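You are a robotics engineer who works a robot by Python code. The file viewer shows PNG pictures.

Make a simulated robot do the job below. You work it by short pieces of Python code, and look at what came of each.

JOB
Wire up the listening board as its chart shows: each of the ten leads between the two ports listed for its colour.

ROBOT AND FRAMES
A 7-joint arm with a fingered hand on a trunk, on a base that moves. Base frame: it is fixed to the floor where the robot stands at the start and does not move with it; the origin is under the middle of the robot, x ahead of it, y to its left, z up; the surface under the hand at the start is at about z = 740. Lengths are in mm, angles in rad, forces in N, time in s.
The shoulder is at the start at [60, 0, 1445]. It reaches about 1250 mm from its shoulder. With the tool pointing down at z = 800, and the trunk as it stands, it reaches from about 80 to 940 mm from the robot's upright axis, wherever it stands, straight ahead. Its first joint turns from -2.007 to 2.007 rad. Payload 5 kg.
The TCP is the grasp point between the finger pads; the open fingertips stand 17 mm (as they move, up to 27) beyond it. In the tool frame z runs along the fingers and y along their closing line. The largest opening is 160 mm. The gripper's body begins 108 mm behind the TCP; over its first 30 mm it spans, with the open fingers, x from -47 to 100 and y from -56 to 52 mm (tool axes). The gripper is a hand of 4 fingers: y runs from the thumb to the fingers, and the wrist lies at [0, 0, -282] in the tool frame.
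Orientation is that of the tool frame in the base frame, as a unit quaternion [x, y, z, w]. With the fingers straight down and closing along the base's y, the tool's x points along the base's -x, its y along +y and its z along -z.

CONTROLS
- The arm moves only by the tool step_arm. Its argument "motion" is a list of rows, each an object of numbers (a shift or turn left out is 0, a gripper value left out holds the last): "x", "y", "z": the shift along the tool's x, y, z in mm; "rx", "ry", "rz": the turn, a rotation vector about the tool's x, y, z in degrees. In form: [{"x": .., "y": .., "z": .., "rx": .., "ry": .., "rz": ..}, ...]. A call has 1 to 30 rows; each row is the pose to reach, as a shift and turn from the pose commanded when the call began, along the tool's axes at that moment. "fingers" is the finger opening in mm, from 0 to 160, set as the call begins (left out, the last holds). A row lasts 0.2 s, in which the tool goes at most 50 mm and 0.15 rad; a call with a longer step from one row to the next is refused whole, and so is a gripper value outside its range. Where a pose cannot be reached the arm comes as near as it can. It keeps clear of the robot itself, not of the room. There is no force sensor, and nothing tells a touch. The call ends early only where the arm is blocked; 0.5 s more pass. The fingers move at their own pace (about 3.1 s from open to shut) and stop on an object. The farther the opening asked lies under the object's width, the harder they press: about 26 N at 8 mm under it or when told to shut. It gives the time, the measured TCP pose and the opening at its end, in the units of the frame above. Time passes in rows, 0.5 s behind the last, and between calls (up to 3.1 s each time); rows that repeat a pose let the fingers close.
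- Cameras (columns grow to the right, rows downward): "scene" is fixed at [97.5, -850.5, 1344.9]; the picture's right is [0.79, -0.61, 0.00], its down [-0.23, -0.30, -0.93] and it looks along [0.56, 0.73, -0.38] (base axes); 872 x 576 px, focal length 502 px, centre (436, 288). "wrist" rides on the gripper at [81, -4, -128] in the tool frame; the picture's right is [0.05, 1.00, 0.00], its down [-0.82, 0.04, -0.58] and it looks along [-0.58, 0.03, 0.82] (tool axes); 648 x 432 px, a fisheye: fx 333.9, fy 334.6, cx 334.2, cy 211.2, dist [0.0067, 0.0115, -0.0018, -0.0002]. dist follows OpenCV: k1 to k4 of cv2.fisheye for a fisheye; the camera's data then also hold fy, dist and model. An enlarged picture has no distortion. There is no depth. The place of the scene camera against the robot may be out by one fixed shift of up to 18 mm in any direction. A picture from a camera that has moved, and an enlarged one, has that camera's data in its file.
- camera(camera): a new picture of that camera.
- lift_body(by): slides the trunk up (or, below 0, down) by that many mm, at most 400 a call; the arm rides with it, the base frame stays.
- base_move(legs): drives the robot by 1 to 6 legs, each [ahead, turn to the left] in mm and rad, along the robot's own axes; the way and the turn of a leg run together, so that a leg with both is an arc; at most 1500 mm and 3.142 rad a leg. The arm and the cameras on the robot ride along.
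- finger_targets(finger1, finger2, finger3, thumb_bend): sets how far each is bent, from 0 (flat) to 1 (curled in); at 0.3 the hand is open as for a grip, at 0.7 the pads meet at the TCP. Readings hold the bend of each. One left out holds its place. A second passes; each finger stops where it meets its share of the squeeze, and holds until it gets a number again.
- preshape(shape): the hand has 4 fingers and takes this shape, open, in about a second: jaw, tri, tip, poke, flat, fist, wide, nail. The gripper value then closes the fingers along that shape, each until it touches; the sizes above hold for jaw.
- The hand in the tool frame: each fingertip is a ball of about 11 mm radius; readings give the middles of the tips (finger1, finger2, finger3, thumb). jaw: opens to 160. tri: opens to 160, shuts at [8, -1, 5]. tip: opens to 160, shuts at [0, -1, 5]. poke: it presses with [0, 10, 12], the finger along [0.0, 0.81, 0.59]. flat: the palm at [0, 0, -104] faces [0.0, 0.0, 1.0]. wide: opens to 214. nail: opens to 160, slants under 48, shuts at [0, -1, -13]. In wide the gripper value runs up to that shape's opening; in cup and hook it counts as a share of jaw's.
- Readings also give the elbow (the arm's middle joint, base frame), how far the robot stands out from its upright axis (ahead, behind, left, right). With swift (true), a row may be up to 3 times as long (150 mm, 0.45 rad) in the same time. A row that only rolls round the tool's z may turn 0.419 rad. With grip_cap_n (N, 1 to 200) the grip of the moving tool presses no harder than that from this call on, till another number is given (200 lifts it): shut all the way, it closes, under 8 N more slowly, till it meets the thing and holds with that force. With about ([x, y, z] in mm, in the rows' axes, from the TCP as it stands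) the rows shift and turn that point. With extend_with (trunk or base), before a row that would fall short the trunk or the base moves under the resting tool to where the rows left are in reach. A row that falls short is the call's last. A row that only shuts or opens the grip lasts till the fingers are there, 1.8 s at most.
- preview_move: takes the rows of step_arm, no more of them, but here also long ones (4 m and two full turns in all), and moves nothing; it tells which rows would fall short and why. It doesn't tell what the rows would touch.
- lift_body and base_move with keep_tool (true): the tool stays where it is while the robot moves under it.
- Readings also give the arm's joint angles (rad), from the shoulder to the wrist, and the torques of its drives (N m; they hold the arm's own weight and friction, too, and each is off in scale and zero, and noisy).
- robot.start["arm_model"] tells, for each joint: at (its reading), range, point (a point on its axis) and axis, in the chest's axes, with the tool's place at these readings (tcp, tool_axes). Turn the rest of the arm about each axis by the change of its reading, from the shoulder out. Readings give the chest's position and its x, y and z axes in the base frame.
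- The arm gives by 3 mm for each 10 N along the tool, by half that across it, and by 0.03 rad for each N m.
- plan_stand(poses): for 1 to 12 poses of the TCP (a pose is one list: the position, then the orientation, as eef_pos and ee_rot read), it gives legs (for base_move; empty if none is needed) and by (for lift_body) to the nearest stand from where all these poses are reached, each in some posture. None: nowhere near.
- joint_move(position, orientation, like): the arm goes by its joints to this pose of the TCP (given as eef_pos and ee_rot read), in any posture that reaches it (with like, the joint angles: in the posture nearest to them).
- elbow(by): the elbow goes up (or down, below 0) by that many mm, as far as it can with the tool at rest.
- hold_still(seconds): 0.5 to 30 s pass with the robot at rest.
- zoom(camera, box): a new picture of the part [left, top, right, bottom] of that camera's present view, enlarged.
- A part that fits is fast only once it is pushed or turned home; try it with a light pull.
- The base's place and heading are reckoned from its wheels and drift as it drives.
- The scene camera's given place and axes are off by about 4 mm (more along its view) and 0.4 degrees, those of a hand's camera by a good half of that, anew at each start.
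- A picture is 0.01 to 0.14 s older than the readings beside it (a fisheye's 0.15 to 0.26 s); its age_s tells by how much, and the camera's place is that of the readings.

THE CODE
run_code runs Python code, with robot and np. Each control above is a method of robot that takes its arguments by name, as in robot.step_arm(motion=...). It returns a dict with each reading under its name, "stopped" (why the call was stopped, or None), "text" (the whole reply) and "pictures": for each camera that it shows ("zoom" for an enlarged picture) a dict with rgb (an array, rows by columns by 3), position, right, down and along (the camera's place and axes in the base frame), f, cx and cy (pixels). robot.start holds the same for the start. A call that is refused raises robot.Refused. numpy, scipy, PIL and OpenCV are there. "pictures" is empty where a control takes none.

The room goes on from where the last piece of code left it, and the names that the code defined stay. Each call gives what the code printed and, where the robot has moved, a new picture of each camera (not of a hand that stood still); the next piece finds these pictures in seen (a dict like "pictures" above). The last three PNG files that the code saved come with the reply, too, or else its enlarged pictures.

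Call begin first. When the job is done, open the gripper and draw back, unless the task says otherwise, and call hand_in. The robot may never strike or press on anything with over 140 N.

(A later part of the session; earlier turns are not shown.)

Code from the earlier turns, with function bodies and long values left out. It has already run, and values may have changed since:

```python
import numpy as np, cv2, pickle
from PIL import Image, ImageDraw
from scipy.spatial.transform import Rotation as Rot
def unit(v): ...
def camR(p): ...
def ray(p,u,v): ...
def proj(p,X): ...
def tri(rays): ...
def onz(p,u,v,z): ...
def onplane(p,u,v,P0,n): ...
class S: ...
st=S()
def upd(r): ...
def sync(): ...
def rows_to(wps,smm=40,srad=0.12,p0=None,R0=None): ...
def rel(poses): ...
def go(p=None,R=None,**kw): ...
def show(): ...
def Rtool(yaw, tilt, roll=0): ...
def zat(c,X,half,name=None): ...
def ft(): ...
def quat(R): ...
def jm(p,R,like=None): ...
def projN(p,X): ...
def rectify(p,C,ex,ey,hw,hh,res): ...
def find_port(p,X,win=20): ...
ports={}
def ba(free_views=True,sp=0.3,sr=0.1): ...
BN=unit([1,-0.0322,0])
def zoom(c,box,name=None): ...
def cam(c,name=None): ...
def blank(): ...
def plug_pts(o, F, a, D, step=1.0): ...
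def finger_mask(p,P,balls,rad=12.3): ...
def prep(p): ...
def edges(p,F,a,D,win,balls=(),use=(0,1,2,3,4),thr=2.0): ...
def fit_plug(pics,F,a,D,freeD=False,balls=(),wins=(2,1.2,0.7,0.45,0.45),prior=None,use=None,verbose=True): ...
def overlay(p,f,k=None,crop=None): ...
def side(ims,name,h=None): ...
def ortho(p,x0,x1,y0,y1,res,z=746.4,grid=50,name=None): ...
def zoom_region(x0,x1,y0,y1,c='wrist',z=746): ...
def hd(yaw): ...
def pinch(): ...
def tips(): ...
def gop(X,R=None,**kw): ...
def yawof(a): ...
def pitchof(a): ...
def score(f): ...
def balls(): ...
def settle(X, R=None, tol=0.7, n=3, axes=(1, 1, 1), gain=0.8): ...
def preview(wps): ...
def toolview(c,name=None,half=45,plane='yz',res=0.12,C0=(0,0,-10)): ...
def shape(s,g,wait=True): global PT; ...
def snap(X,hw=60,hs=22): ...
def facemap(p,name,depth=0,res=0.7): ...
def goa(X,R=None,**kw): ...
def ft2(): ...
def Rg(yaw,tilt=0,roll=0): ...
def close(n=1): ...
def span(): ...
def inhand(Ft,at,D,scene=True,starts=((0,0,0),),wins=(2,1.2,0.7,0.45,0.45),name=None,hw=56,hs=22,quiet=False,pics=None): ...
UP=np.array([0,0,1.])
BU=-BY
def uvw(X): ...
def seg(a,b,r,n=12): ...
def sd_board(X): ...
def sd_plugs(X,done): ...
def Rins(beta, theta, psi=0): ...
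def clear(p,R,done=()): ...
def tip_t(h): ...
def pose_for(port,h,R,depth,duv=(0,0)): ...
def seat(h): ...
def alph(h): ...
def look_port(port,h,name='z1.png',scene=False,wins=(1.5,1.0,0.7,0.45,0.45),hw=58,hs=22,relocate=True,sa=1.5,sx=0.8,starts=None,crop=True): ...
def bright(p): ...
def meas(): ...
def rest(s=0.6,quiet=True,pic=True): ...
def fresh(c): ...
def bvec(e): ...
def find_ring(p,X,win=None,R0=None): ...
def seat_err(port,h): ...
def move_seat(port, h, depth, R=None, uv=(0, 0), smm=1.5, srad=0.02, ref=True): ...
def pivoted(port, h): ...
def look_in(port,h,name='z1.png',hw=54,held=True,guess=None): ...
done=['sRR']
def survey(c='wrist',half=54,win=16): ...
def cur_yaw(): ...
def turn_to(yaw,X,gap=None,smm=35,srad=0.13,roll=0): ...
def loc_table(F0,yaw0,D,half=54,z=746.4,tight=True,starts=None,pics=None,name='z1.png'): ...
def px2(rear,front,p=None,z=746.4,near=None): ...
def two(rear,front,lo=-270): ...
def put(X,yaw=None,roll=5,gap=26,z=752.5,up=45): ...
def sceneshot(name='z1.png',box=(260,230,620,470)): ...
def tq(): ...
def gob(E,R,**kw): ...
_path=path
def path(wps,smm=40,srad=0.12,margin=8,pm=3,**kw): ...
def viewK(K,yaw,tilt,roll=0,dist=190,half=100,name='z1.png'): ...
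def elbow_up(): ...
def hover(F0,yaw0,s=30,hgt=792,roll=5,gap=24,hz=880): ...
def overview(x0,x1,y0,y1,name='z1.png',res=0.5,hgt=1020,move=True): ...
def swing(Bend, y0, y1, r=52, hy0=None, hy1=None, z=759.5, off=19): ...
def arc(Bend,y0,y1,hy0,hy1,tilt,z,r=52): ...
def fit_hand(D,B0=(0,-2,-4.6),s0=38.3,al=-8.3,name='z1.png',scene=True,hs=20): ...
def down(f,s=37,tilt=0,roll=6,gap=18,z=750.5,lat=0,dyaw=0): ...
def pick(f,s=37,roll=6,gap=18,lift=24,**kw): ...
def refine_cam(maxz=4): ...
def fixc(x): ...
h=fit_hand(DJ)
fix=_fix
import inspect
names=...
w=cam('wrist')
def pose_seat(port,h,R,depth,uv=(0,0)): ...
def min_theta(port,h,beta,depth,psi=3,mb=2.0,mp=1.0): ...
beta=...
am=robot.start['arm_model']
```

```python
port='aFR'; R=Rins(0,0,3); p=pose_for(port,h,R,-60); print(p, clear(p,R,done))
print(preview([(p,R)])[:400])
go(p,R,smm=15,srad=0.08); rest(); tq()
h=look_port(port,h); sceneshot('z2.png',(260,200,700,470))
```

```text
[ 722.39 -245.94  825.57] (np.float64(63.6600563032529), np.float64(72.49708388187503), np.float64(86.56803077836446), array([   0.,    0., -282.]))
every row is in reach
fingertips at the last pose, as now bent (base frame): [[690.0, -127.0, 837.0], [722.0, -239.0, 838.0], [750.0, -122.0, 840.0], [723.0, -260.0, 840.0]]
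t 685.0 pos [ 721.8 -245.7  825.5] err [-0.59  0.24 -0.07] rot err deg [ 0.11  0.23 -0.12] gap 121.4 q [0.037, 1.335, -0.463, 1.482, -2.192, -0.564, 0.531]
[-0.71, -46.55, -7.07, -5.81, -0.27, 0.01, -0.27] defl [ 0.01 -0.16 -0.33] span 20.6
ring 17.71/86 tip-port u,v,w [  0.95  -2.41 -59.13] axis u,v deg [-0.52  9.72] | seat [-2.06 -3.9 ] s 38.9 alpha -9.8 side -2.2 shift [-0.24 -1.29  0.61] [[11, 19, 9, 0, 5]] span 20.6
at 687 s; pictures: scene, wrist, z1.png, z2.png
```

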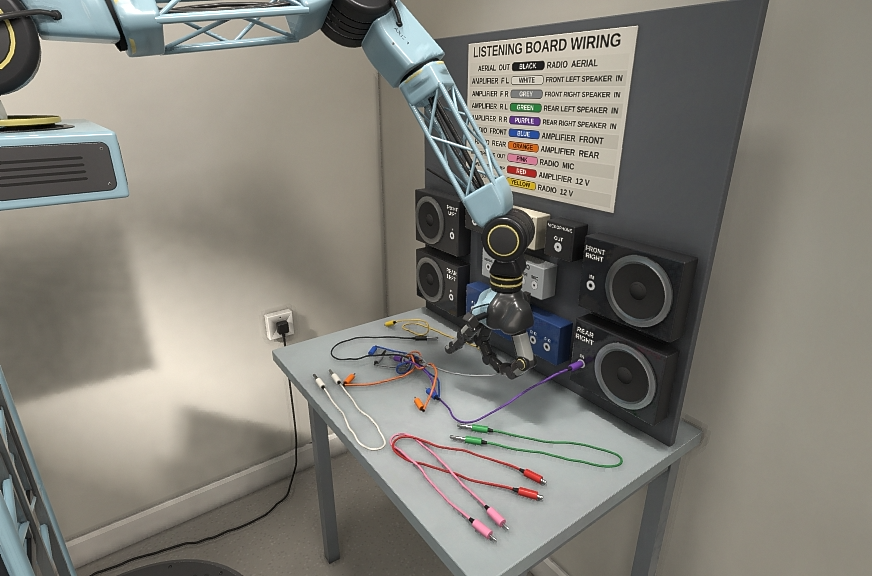

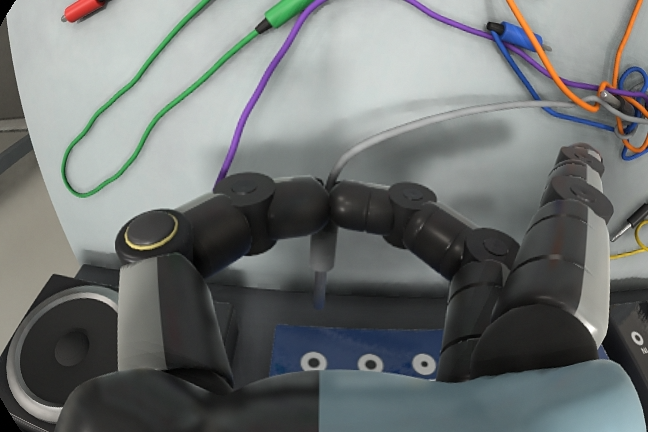

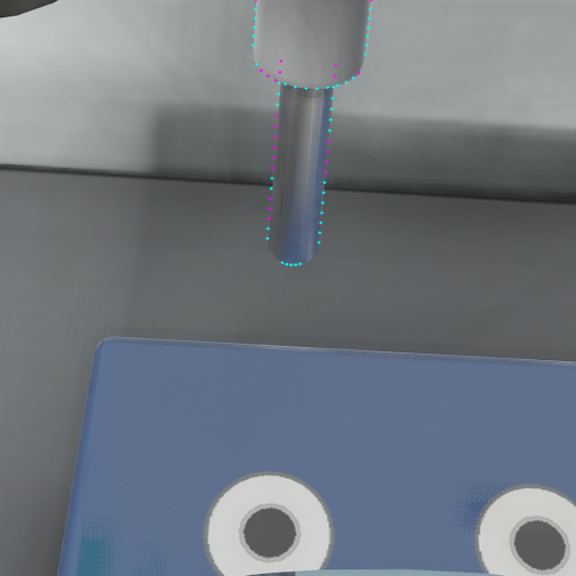

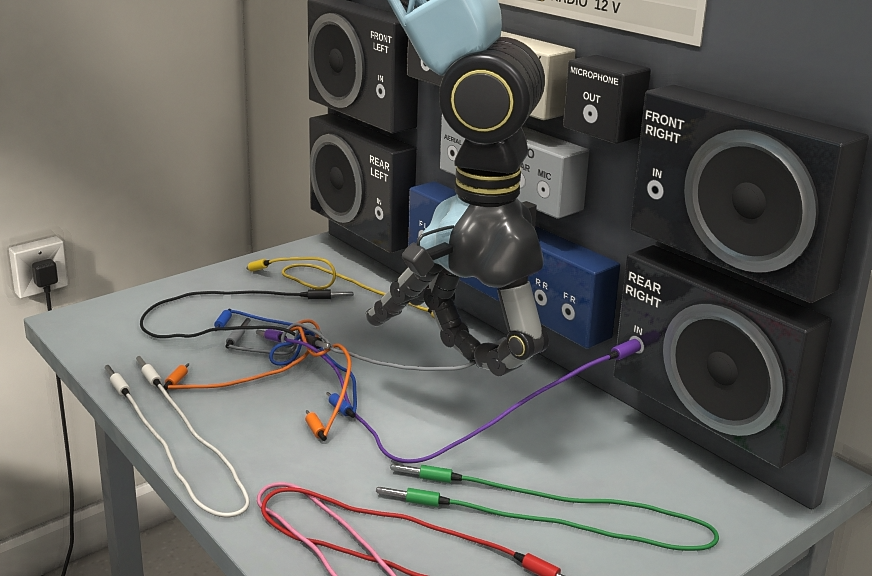

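```python
def align(port,h,w,smm=8,name='z1.png',gain=1.0):
    d=bvec(np.array([0,0,w])-h['e']); go(st.p+d*gain,smm=smm,quiet=True,margin=1.5,pm=0); rest(); return look_port(port,h,name=name)
h=align(port,h,-15); h=align(port,h,-3,smm=4,name='z2.png'); tq()
```

```text
ring 17.86/120 tip-port u,v,w [  1.95  -0.03 -16.7 ] axis u,v deg [-0.45  9.68] | seat [-1.95 -3.9 ] s 38.9 alpha -10.0 side -2.2 shift [-0.04 -0.4   1.  ] [[24, 24, 12, 0, 5]] span 20.6
ring 17.82/104 tip-port u,v,w [-0.34  0.17 -2.4 ] axis u,v deg [-0.68  9.93] | seat [-1.92 -3.91] s 38.8 alpha -9.9 side -2.1 shift [-0.1  -0.7   0.92] [[32, 31, 13, 0, 5]] span 20.6
[-0.38, -48.15, -7.25, -7.02, -0.17, -0.01, -0.28] defl [-1.36 -1.92 -1.03] span 20.6
at 694 s; pictures: scene, wrist, z1.png, z2.png
```

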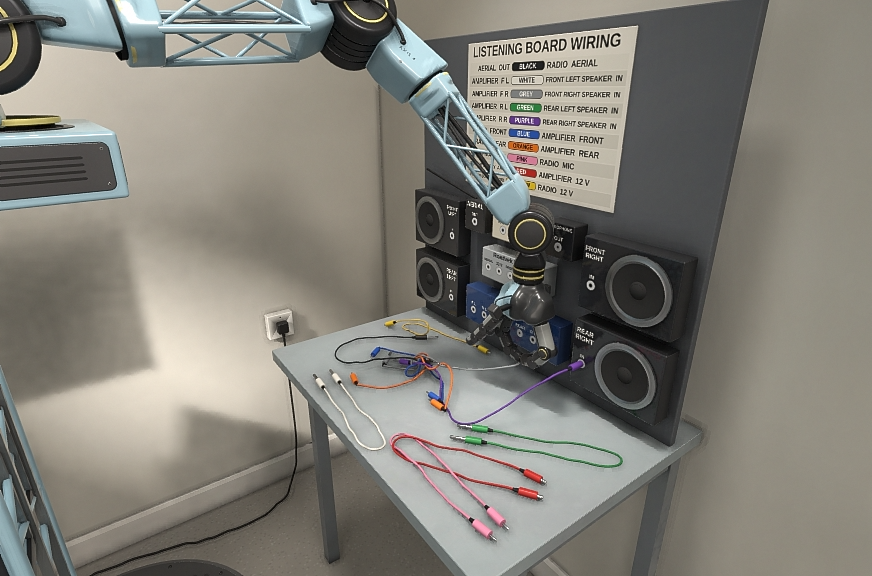

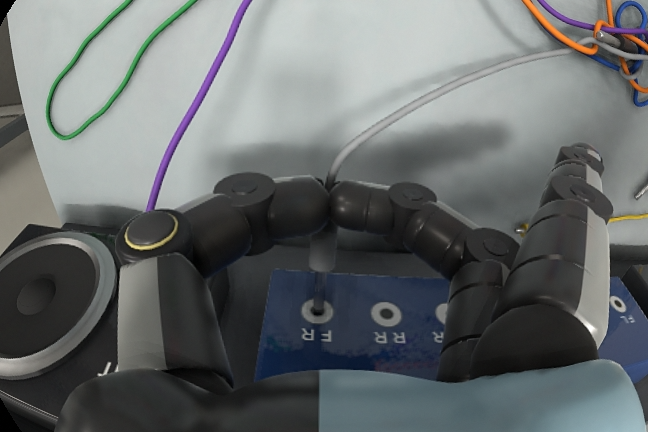

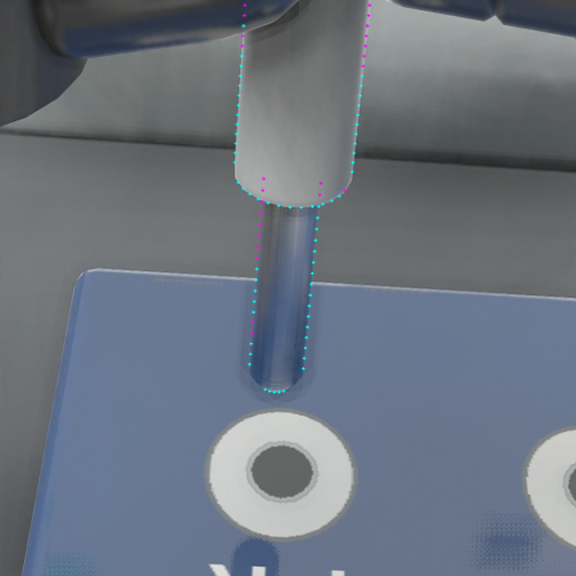

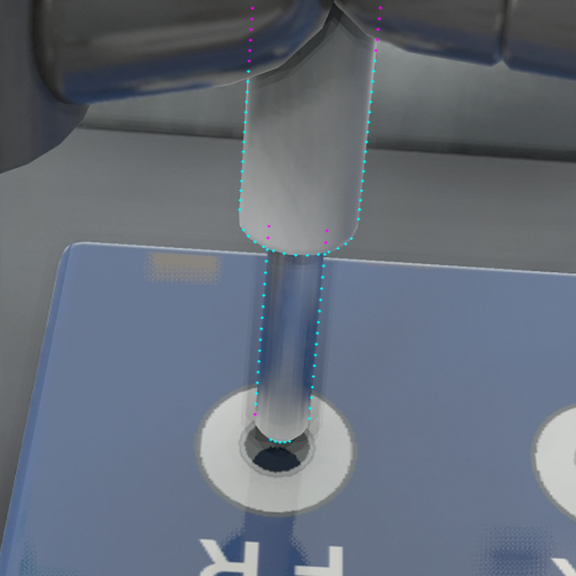

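```python
RINGD=17.78
h=look_port(port,h)
d=bvec([-h['e'][0],-h['e'][1]-0.3,0])*0.7+h['a']*(3.5-h['e'][2])
go(st.p+d,smm=1.5,quiet=True,margin=1.5,pm=0); rest(); h2=look_port(port,h,name='z2.png'); tq()
```

```text
ring 17.82/104 tip-port u,v,w [-0.28  0.86 -3.14] axis u,v deg [-0.7   9.95] | seat [-1.94 -3.91] s 38.8 alpha -10.0 side -2.1 shift [-0.04 -0.04  0.18] [[32, 31, 13, 0, 5]] span 20.6
Traceback (most recent call last):
  File "code102", line 4, in <module>
    go(st.p+d,smm=1.5,quiet=True,margin=1.5,pm=0); rest(); h2=look_port(port,h,name='z2.png'); tq()
    ~~^^^^^^^^^^^^^^^^^^^^^^^^^^^^^^^^^^^^^^^^^^^
  File "code74", line 8, in path
    if (c[0]<margin and c[0]<c0[0]-0.3) or (c[1]<pm and c[1]<c0[1]-0.3): raise RuntimeError('clearance %s at %s'%(c,q))
                                                                         ^^^^^^^^^^^^^^^^^^^^^^^^^^^^^^^^^^^^^^^^^^^^^^
RuntimeError: clearance (np.float64(-0.7082920997441988), np.float64(30.290081903491576), np.float64(89.35038555548181), array([   0.,    0., -282.])) at [ 786.82 -245.23  828.35]
at 695 s; pictures: z1.png
```

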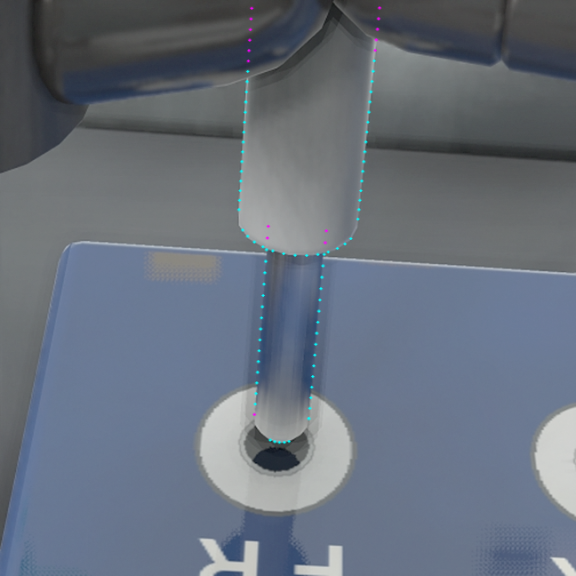

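```python
def about(Pt,R): return st.p+st.R@Pt-R@Pt
R=Rins(0,2,3); go(about(tip_t(h),R)-BN*0.5,R,srad=0.015,quiet=True,margin=1.5,pm=0); rest(); h=look_port(port,h)
def enter(port,h,depth=3.5,name='z2.png'):
    a=h['a']; L=(depth-h['e'][2])/(a@BN)
    # tip should pass the face plane at the hole's centre
    e0=h['e']+np.array([a@BU,a@UP,a@BN])*(1.0-h['e'][2])/(a@BN)
    go(st.p-bvec([e0[0],e0[1],0])*0.9,smm=1.5,quiet=True,margin=1.0,pm=0)
    go(st.p+a*L,smm=1.5,quiet=True,margin=1.0,pm=0); rest(); g=look_port(port,h,name=name); tq(); return g
print(h['e'])
```

```text
ring 17.73/104 tip-port u,v,w [-0.79  1.07 -3.51] axis u,v deg [-0.93 11.8 ] | seat [-1.94 -3.92] s 38.9 alpha -9.9 side -2.1 shift [-1.02  0.75 -0.24] [[31, 32, 10, 0, 5]] span 20.6
[-0.79  1.07 -3.51]
at 697 s; pictures: scene, wrist, z1.png
```

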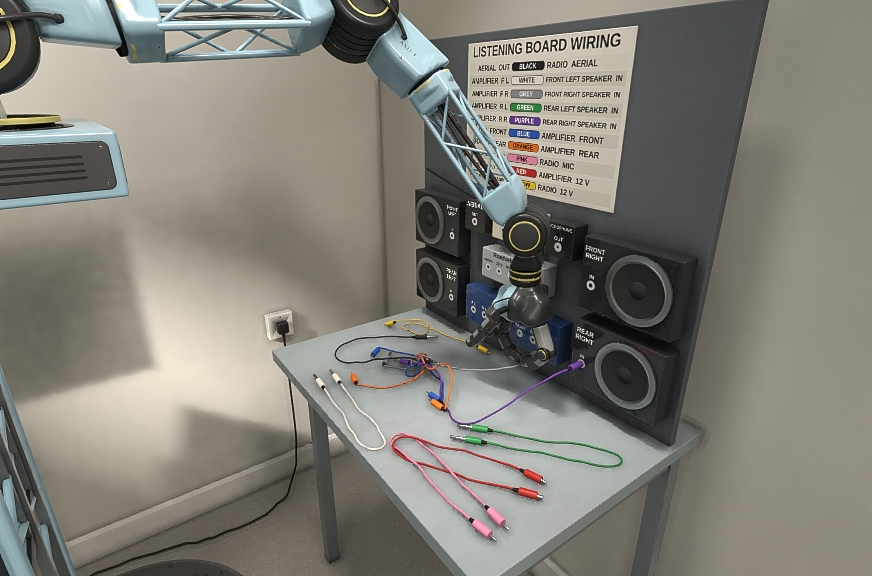

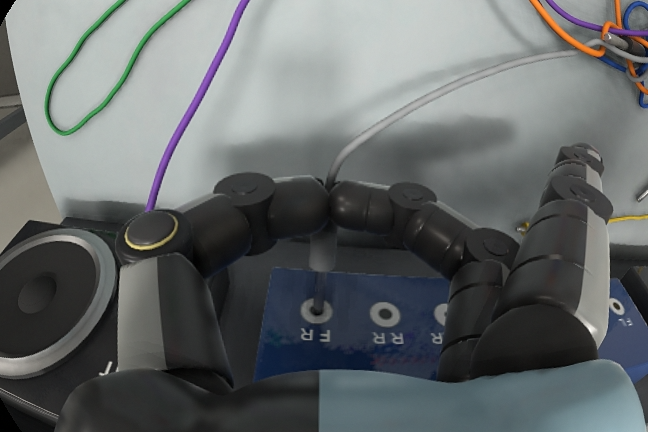

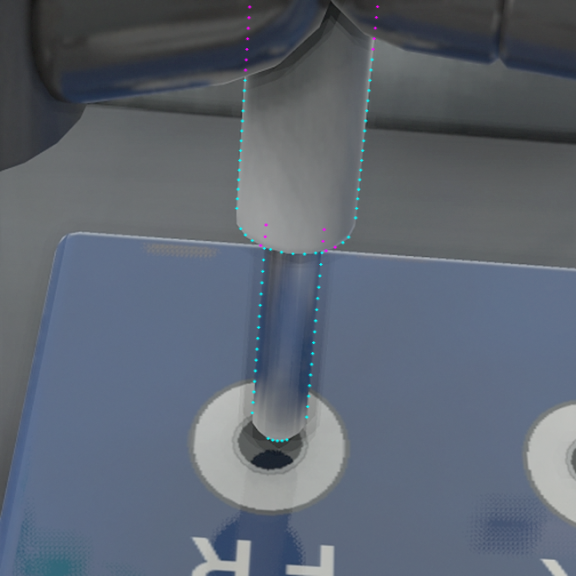

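```python
g=enter(port,h); print(seat_err(port,g))
```

```text
ring 17.70/105 tip-port u,v,w [-0.51  0.03  3.52] axis u,v deg [-0.73 11.48] | seat [-1.9  -3.93] s 39.0 alpha -9.5 side -2.3 shift [ 0.07  0.11 -0.39] [[31, 30, 13, 0, 5]] span 20.6
[-0.08, -48.38, -6.43, -7.24, -0.1, 0.23, -0.33] defl [-0.83 -1.02 -1.19] span 20.6
(array([  0.37, -13.79, -64.04]), np.float64(38.96151226122485))
at 700 s; pictures: scene, wrist, z2.png
```

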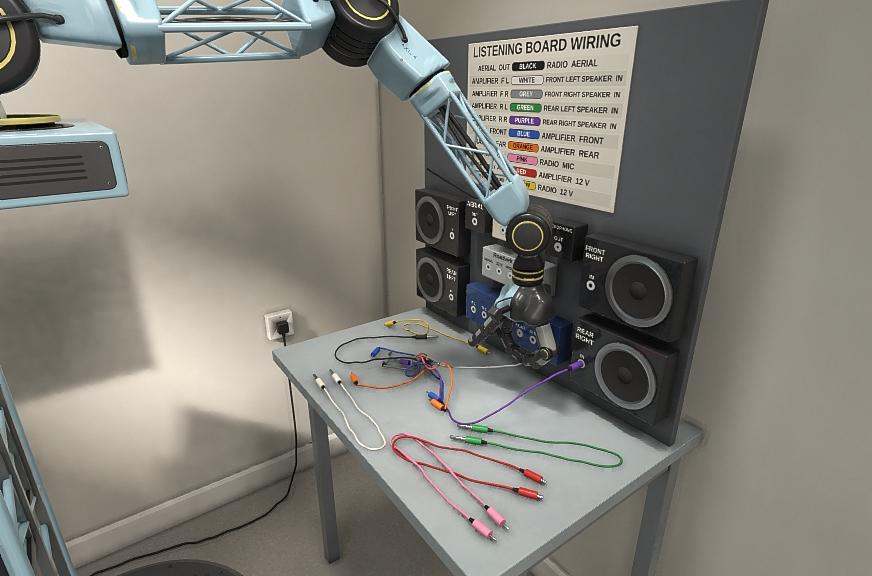

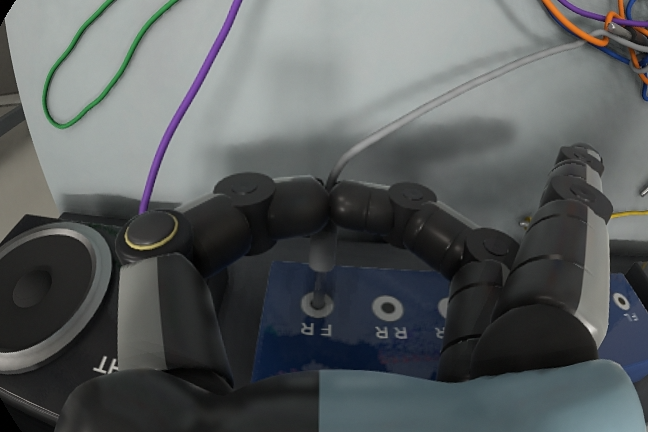

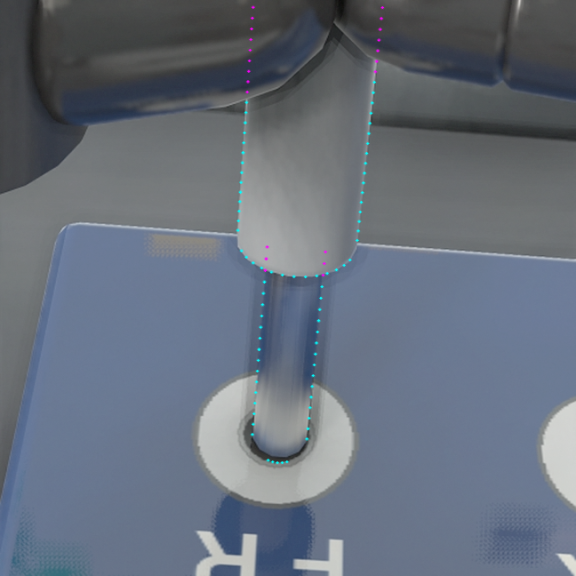

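```python
def move_seat(port,h,depth,R=None,uv=(0,0),smm=1.5,srad=0.02):
    e,s=seat_err(port,h); B,_=seat(h); R=st.R if R is None else R
    d=bvec(np.array([uv[0],uv[1],-(s+h['D'][3]-depth)])-e)
    go(st.p+st.R@B+d-R@B,R,smm=smm,srad=srad,quiet=True,margin=0.5,pm=0)
h=g
move_seat(port,h,8,R=Rins(0,3,3)); rest(); g=look_in(port,h,name='z1.png'); tq(); print(seat_err(port,g), clear(*meas(),done))
```

```text
ring 104 body gap 20.8 axis u,v deg [0.   0.56] seat u,v,w [ -0.06  -0.78 -60.02] s 39.2 [[28, 0, 13, 0, 0]] span 20.6
[-0.2, -50.0, -7.25, -7.26, 0.04, 0.19, -0.25] defl [-0.32 -1.58 -2.59] span 20.6
(array([ -0.08,  -0.49, -60.03]), np.float64(39.1863290439723)) (np.float64(9.434339307954758), np.float64(33.21987708186557), np.float64(97.47854618097529), array([   0.,    0., -282.]))
at 703 s; pictures: scene, wrist, z1.png
```

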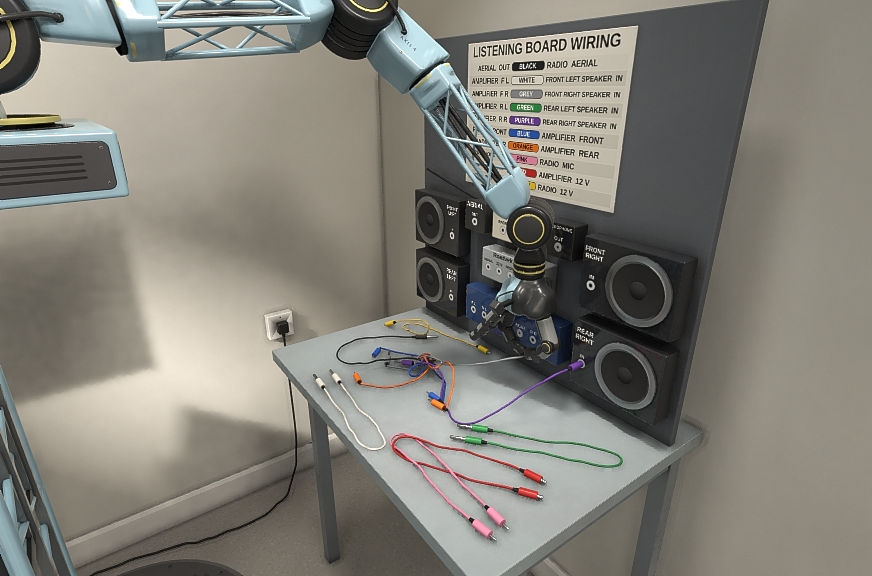

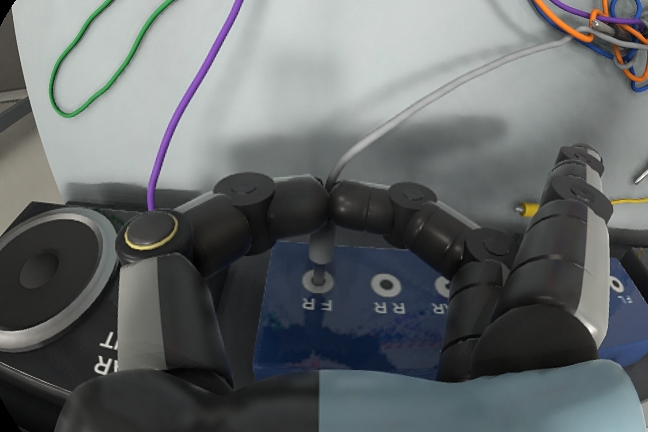

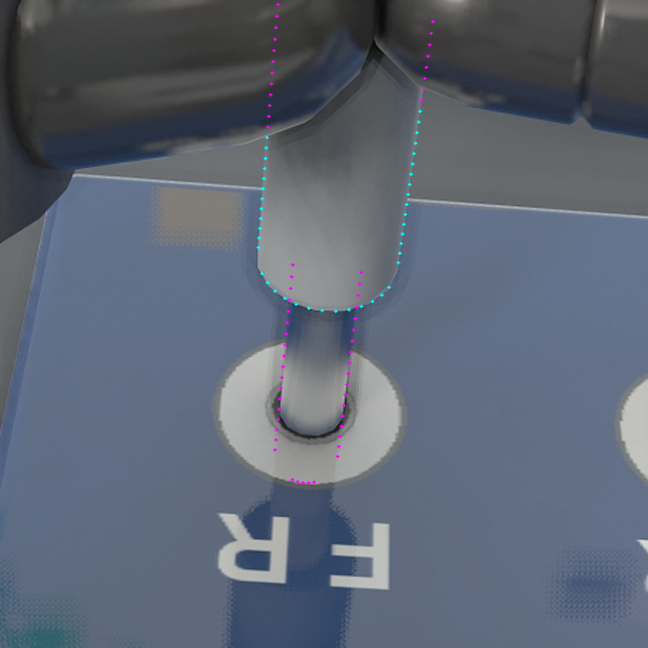

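```python
def force_est():
    # force on the hand from the joint torques is not used; the arm's give tells the push
    return (st.p-meas()[0])@BN
def push_home(port,h,R=None,nmax=16,step=3.0,dmax=15,extra=1):
    g=look_in(port,h,name=None); h['sh']=g['sh']
    if R is not None:
        move_seat(port,h,h['D'][3]-g['gapw'],R=R,srad=0.02); rest(); g=look_in(port,h,name=None); h['sh']=g['sh']
    d0=force_est(); t0=np.array(st.last['joint torques']); dprev=0; ex=0
    for i in range(nmax):
        e,s=seat_err(port,h); d=force_est()-d0
        stp=step if g['gapw']>1 else 2.0
        ff=0.5*stp if (d>1.2 and d-dprev>0.4*step) else 0
        dprev=d
        go(st.p+BN*stp-bvec([e[0],e[1],0])*0.8+UP*ff*np.cos(np.radians(beta)),smm=1.5,quiet=True,margin=-12,pm=-12); rest(0.5)
        g=look_in(port,h,name='z1.png'); h['sh']=g['sh']; d=force_est()-d0; c=clear(*meas(),done)
        print('    give %.1f'%d,'dtq',np.array(st.last['joint torques'])-t0,'clear',np.round(c[:2],1))
        if g['gapw']<0.6:
            ex+=1
            if ex>extra: break
        if d>dmax or c[0]<0.0 or span()<17: print('stop: check'); break
    return g
beta=0
g=push_home(port,h,R=Rins(0,7,3))
```

```text
ring 104 body gap 20.8 axis u,v deg [0.02 0.57] seat u,v,w [ -0.06  -0.78 -60.02] s 39.2 [[28, 0, 12, 0, 0]] span 20.6
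ring 106 body gap 20.7 axis u,v deg [-0.5  -0.22] seat u,v,w [  0.45  -0.12 -59.76] s 39.1 [[26, 0, 13, 0, 0]] span 20.6
ring 104 body gap 18.6 axis u,v deg [ 0.36 -0.45] seat u,v,w [ -0.42   0.04 -57.77] s 39.1 [[25, 0, 12, 0, 0]] span 20.6
    give 1.0 dtq [-2.29 -1.15 -0.19 -0.52  0.2   0.14 -0.05] clear [13.4 34.7]
ring 104 body gap 17.7 axis u,v deg [-0.  -0.4] seat u,v,w [ -0.    -0.09 -57.01] s 39.3 [[26, 0, 12, 0, 0]] span 20.6
    give 3.3 dtq [-1.75 -1.39  0.19 -2.6   0.33  0.69 -0.02] clear [12.2 35. ]
ring 97 body gap 14.2 axis u,v deg [-0.46 -1.06] seat u,v,w [  0.41   0.56 -53.48] s 39.3 [[26, 0, 13, 0, 0]] span 20.6
    give 2.7 dtq [-0.79 -3.04 -0.05 -2.54  0.41  0.95  0.01] clear [11.6 33.1]
ring 93 body gap 12.3 axis u,v deg [ 0.5 -0.9] seat u,v,w [ -0.42   0.35 -51.54] s 39.2 [[25, 0, 11, 0, 0]] span 20.6
    give 3.8 dtq [-2.39 -3.9  -0.09 -3.84  0.73  1.07 -0.05] clear [ 9.  34.1]
ring 89 body gap 10.4 axis u,v deg [-0.55 -0.55] seat u,v,w [  0.56   0.05 -49.34] s 38.9 [[26, 0, 11, 0, 0]] span 20.6
    give 4.6 dtq [-2.29 -5.7  -0.36 -5.72  1.02  1.7   0.03] clear [ 8.7 32.7]
ring 88 body gap 10.0 axis u,v deg [-0.36 -1.79] seat u,v,w [  0.4    0.81 -49.36] s 39.3 [[26, 0, 11, 0, 0]] span 20.6
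    give 7.6 dtq [-3.65 -7.77  0.2  -7.88  1.41  2.08  0.08] clear [ 8.5 32.8]
ring 83 body gap 5.9 axis u,v deg [-0.34  0.18] seat u,v,w [  0.11  -0.16 -44.37] s 38.4 [[24, 0, 12, 0, 0]] span 20.6
    give 5.6 dtq [-4.2  -8.8  -0.63 -7.91  1.43  2.11  0.03] clear [ 7.3 32.7]
ring 82 body gap 3.2 axis u,v deg [ 0.15 -0.22] seat u,v,w [ -0.34   0.08 -41.67] s 38.5 [[23, 0, 12, 0, 0]] span 20.6
    give 5.9 dtq [-3.51 -9.35 -0.39 -9.02  1.65  2.24  0.04] clear [ 7.2 32.2]
ring 80 body gap -0.2 axis u,v deg [-0.07 -0.69] seat u,v,w [ -0.09   0.54 -38.6 ] s 38.8 [[23, 0, 13, 0, 0]] span 20.6
    give 5.8 dtq [-4.03 -7.79  0.1  -7.07  1.43  1.88 -0.02] clear [ 4.  32.6]
ring 78 body gap -0.4 axis u,v deg [-0.24 -0.27] seat u,v,w [ -0.01   0.2  -38.17] s 38.6 [[23, 0, 10, 0, 0]] span 20.6
    give 7.4 dtq [ -4.26 -10.16  -0.51 -10.26   1.79   2.86   0.09] clear [ 3.5 32.2]
at 717 s; pictures: scene, wrist, z1.png
```

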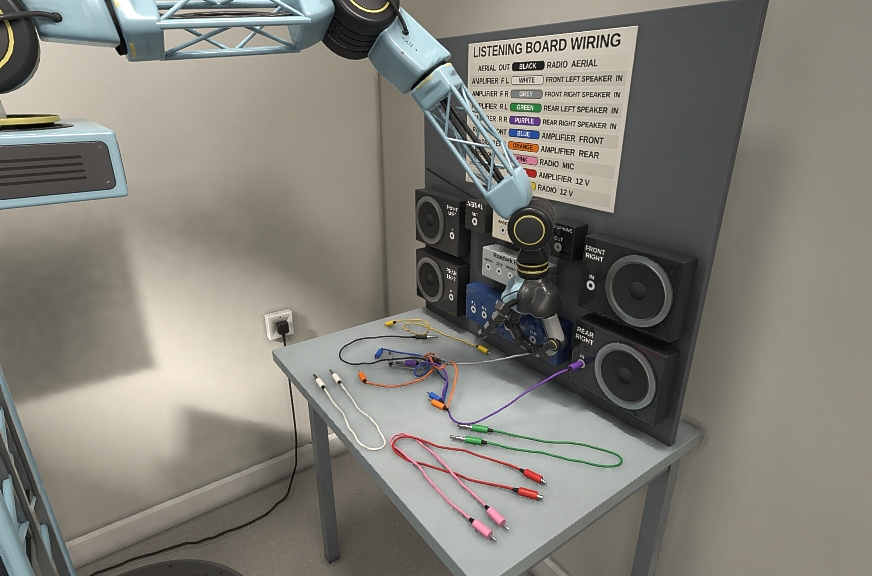

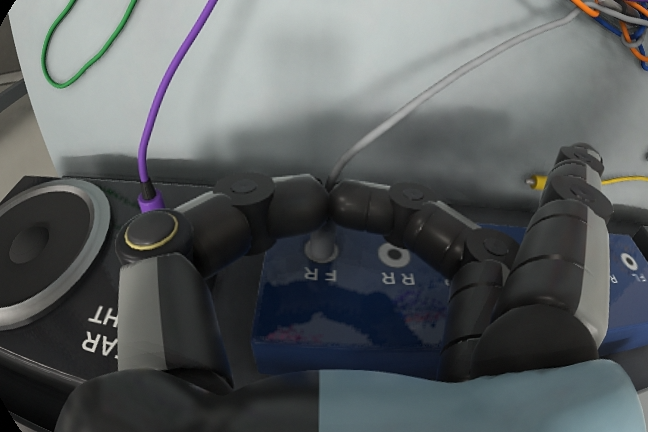

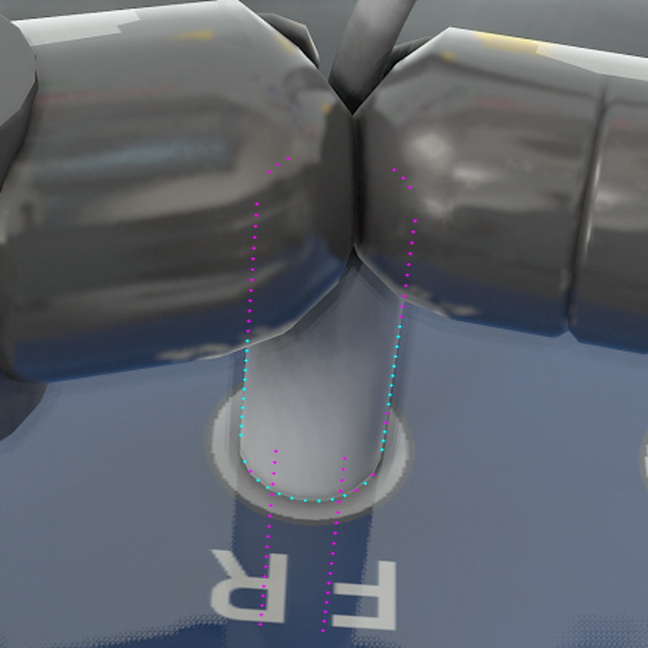

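```python
def release(port,h,pull=3.5,back=30):
    p,R=meas(); base=getattr(st,'base',np.zeros(3))
    B,s=seat(h); e,_=seat_err(port,h)
    go(p+R@B-st.R@B+base,smm=2,quiet=True,margin=-12,pm=-12); rest(0.5); t0=np.array(st.last['joint torques']); g0=look_in(port,h,name=None)
    if pull:
        go(st.p-BN*pull,smm=1.5,quiet=True,margin=-12,pm=-12); rest(0.5); print('pull: dtq',np.array(st.last['joint torques'])-t0); g1=look_in(port,h,name=None)
        go(st.p+BN*pull,smm=1.5,quiet=True,margin=-12,pm=-12)
    go(fingers=20,quiet=True,margin=-12,pm=-12); 
    if st.last['finger_gap']>30: go(fingers=20,quiet=True,margin=-12,pm=-12)
    print('gap',st.last['finger_gap'],'span',span())
    go(st.p-st.R[:,2]*back-BN*12,smm=6,quiet=True,margin=-12,pm=-12); rest()
    g=look_in(port,h,held=False,guess=0,name='z1.png'); return g
st.base=np.array([0.5,1.0,1.5])
g=release(port,h); done.append('aFR'); sceneshot('z2.png',(300,230,660,470))
```

```text
ring 79 body gap -0.5 axis u,v deg [-0.25 -0.01] seat u,v,w [  0.02   0.08 -38.06] s 38.5 [[24, 0, 12, 0, 0]] span 20.6
pull: dtq [ 1.52  5.84 -0.72  6.29 -0.97 -1.62  0.2 ]
ring 80 body gap -0.5 axis u,v deg [-0.15 -0.33] seat u,v,w [ -0.23   0.24 -38.31] s 38.8 [[22, 0, 11, 0, 0]] span 20.6
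gap 20.8 span 44.0
ring 80 body gap -0.2 axis u,v deg [0.11 0.13] seat u,v,w [  0.3   31.64 -55.68] s 55.8 [[45, 0, 11, 6, 0]] span 44.0
at 724 s; pictures: scene, wrist, z1.png, z2.png
```

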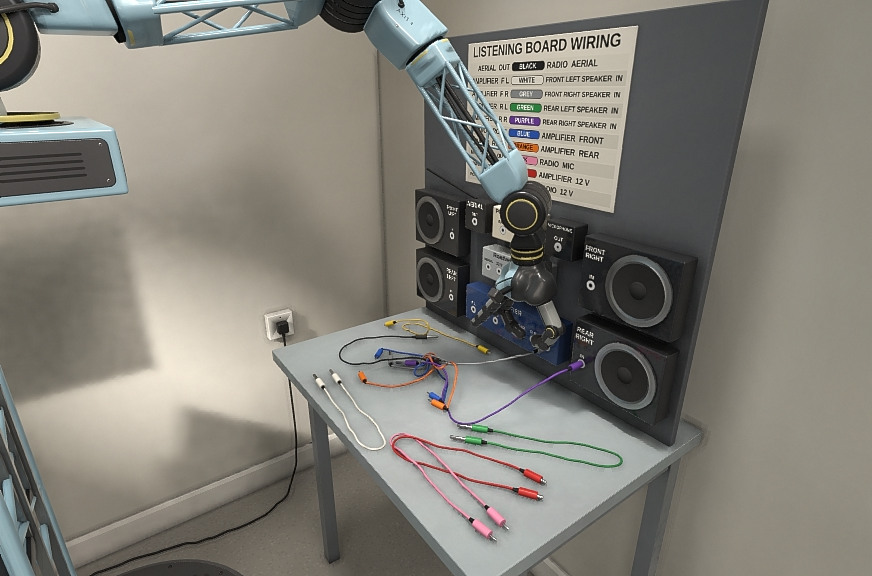

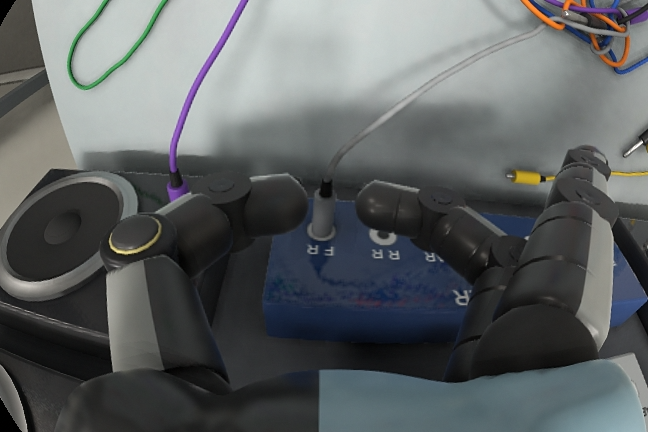

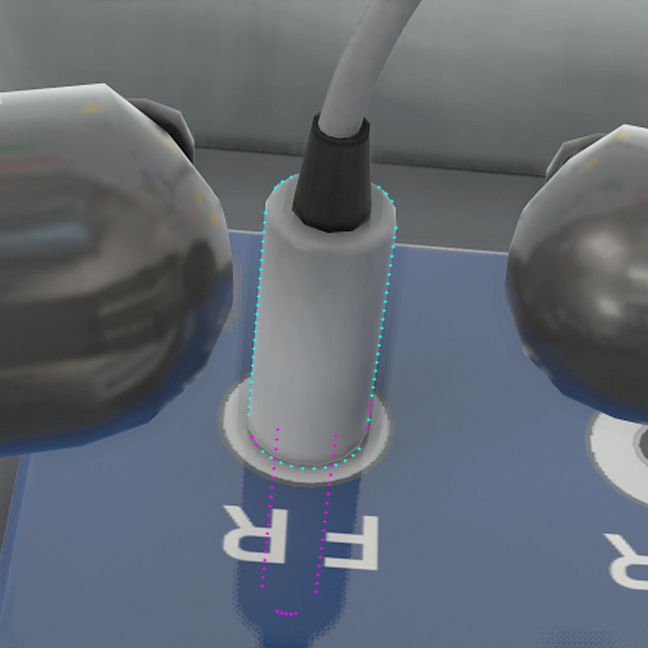

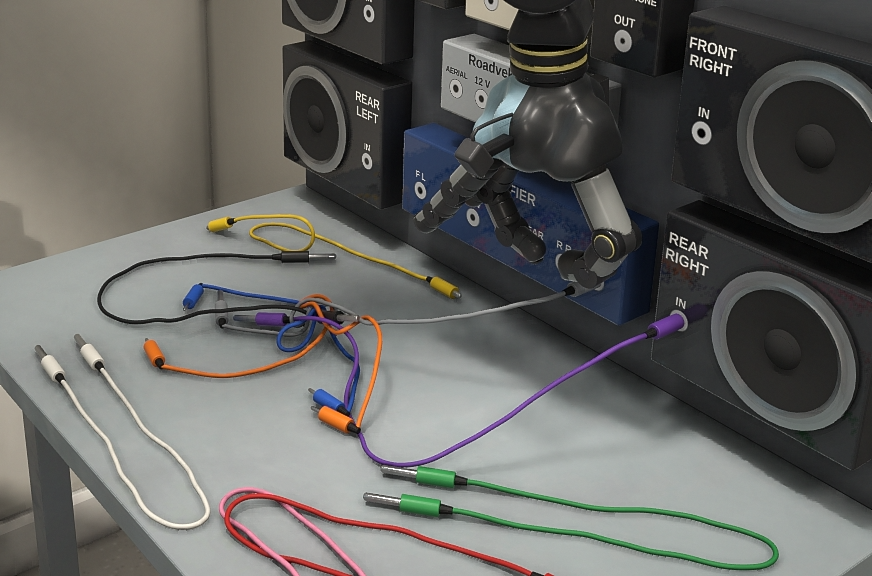

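```python
go(st.p+[-90,0,50],quiet=True); print(cur_yaw())
z=overview(470,880,-170,250,res=0.45); show()
K=np.array([670,10,760]); cam('wrist'); zz=zat('wrist',[660,40,755],62); Image.fromarray(bright(zz)['rgb']).resize((900,900),Image.LANCZOS).save('z2.png')
cam('scene'); zs_=zat('scene',[660,30,760],28); Image.fromarray(bright(zs_)['rgb']).save('z3.png')
```

```text
1.1782009916651561
t 734.3 pos [668.67 -10.54 991.68] err [ -2.33 -50.04 -17.93] rot err deg [ 0.09 -0.02 35.02] gap 149.4 q [-0.689, 1.358, -1.019, 2.157, -0.965, -1.295, 2.452]
at 734 s; pictures: scene, wrist, z1.png, z2.png, z3.png
```

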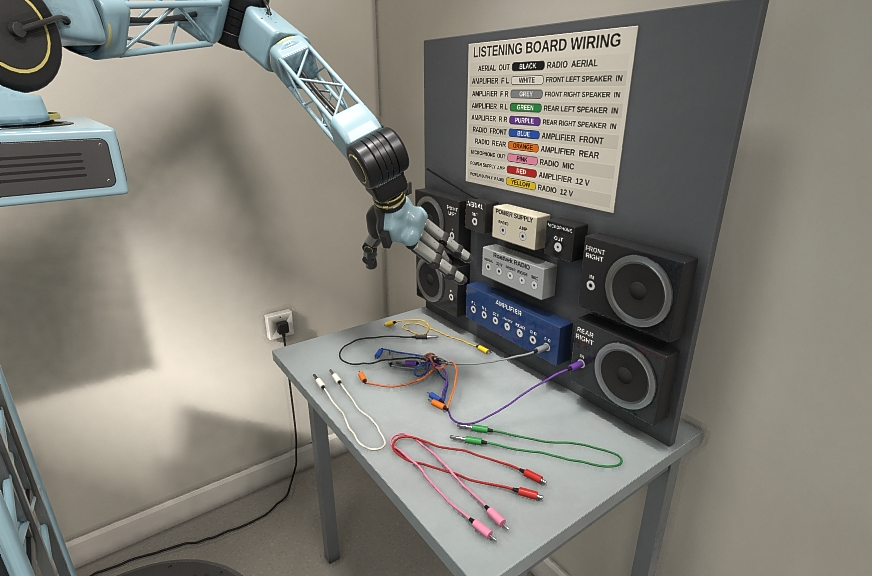

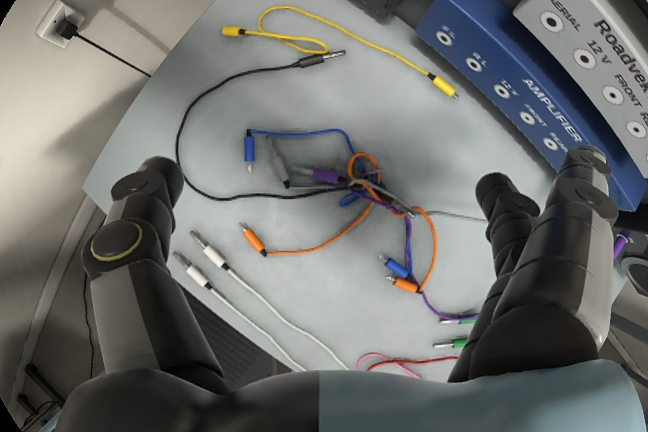

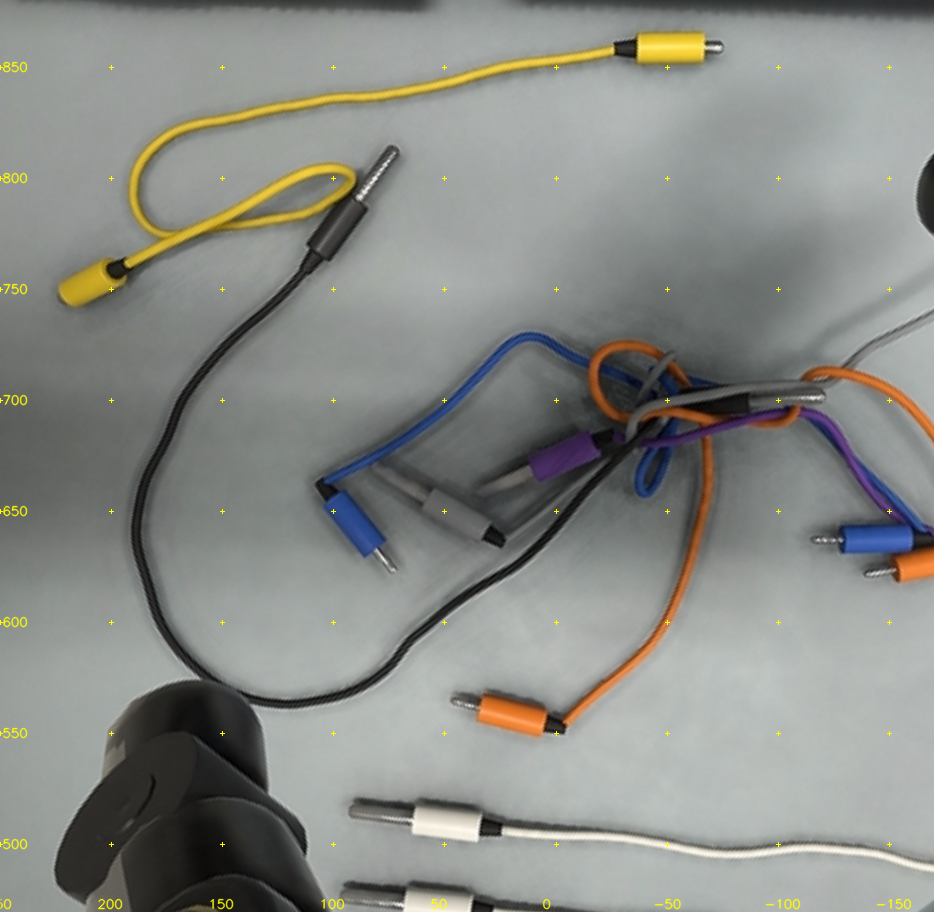

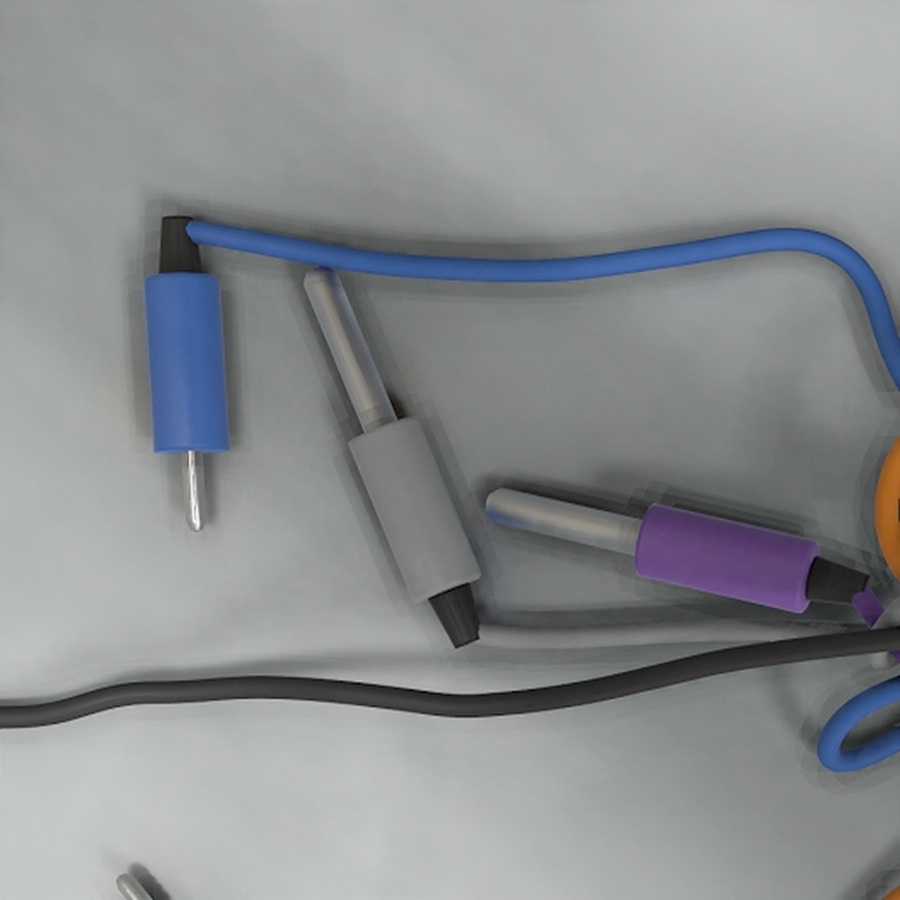

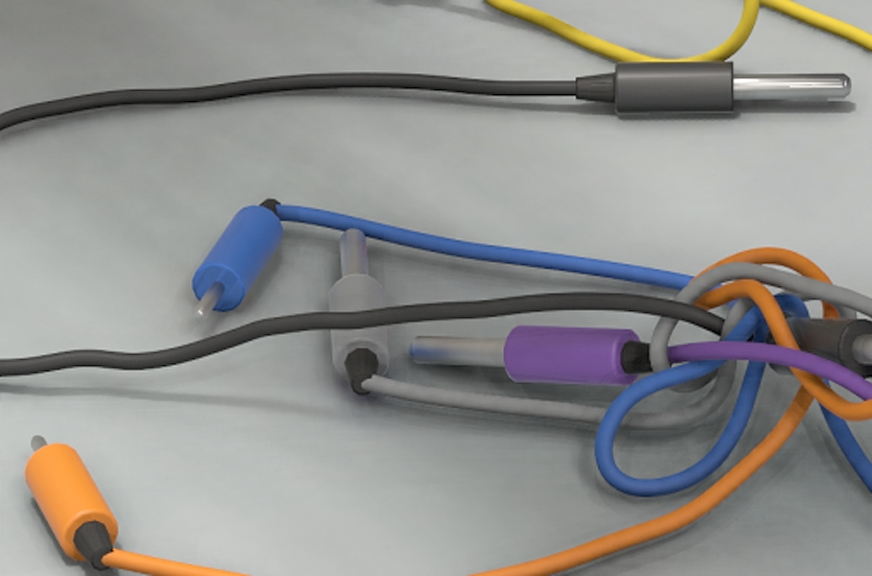

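```python
print(st.last['text'][:600])
sync()
_path0=_path
def _path(wps,**kw):
    ok=_path0(wps,**kw); p=np.array(st.last['eef_pos'],float); R=Rot.from_quat(st.last['ee_rot']).as_matrix()
    if np.linalg.norm(p-st.p)>22 or Rot.from_matrix(R@st.R.T).magnitude()>0.12:
        print('FELL SHORT',st.last['text'][:300]); st.p,st.R=p,R; raise RuntimeError('fell short')
    return ok
go([500,-10,1040],quiet=True); show()
R=Rg(-180,0,0)
jm([500,-10,1040],R,like=[0.0,0.45,0.0,1.9,0.0,0.8,1.5])
```

```text
t: 734.3
eef_pos: [669.7, -8.6, 993.0]
ee_rot: [0.921, 0.29, 0.247, -0.079]
finger_gap: 149.4
shape: nail
bend: [0.02, 0.32, 0.02, 0.33]
fingertips: [[30.3, 121.3, -12.7], [-0.5, 86.4, 5.6], [-29.8, 122.5, -13.6], [-0.7, -87.9, 3.8]]
joint angles: [-0.689, 1.358, -1.019, 2.157, -0.965, -1.295, 2.452]
joint torques: [-0.6, -35.75, -12.74, 0.46, 0.62, -0.69, -0.32]
elbow: [464.7, 282.3, 1488.9]
trunk travel left (down, up): [-763.0, 227.0]
robot x, y, heading: [1.8, 1.3, 0.004]
stands out: [772.0, 310.0, 378.0, 350.0]
chest position: [0.6, 0.3, 1409.1]
chest axes: [[1.0, 0.0, -0.0001], [0.0, 1.0
t 735.7 pos [ 500.3   -9.4 1038.6] err [ 0.3  0.6 -1.4] rot err deg [-0.16 -0.05 -0.09] gap 149.4 q [-0.749, 1.309, -1.044, 2.562, -0.927, -1.487, 2.18]
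t 739.8 pos [ 498.9   -9.9 1040.5] err [-1.1  0.1  0.5] rot err deg [-0.23 -0.    0.23] gap 149.4 q [-0.103, 0.667, -0.136, 2.358, 0.588, 0.145, 0.981]
at 740 s; pictures: scene, wrist
```

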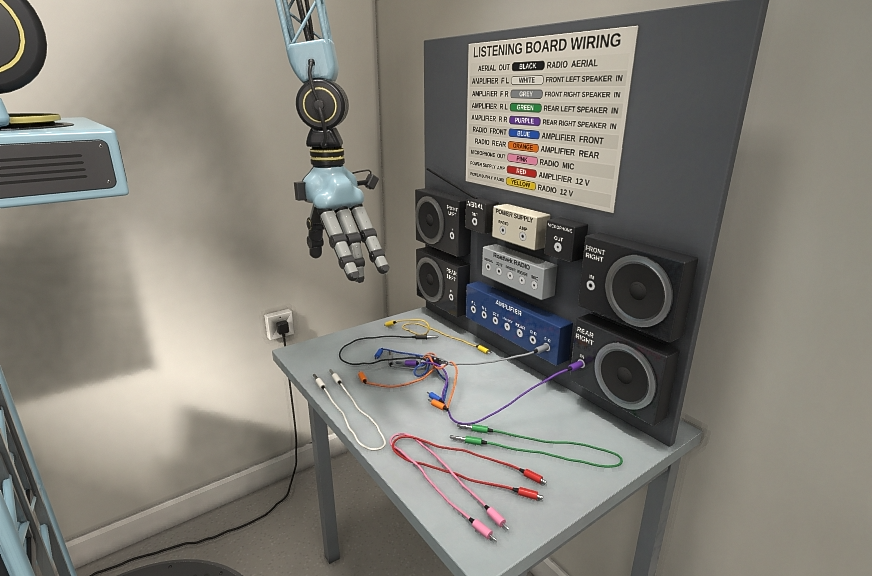

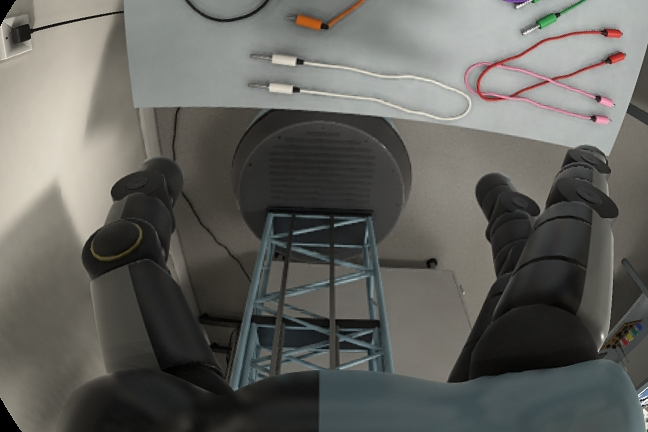

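```python
K=np.array([685,-55,762.])
z1=viewK(K,-180,-32,0,dist=215,half=92,name='z1.png'); show()
cam('scene'); zs_=zat('scene',K,22); Image.fromarray(bright(zs_)['rgb']).save('z2.png')
z2=viewK(K,-180,-32,-35,dist=215,half=92,name='z3.png'); show()
```

```text
t 742.7 pos [698.69 -53.15 823.58] err [ 1.79 -0.37 -1.46] rot err deg [0.1  0.13 0.12] gap 149.4 q [0.452, 1.302, 0.351, 1.979, 0.176, -0.651, 0.955]
t 745.1 pos [698.16 -89.27 818.28] err [1.26 0.07 3.37] rot err deg [-2.34  0.84 -0.5 ] gap 150.0 q [1.073, 1.583, 0.714, 1.813, -0.344, -0.108, 1.063]
at 745 s; pictures: scene, wrist, z1.png, z2.png, z3.png
```

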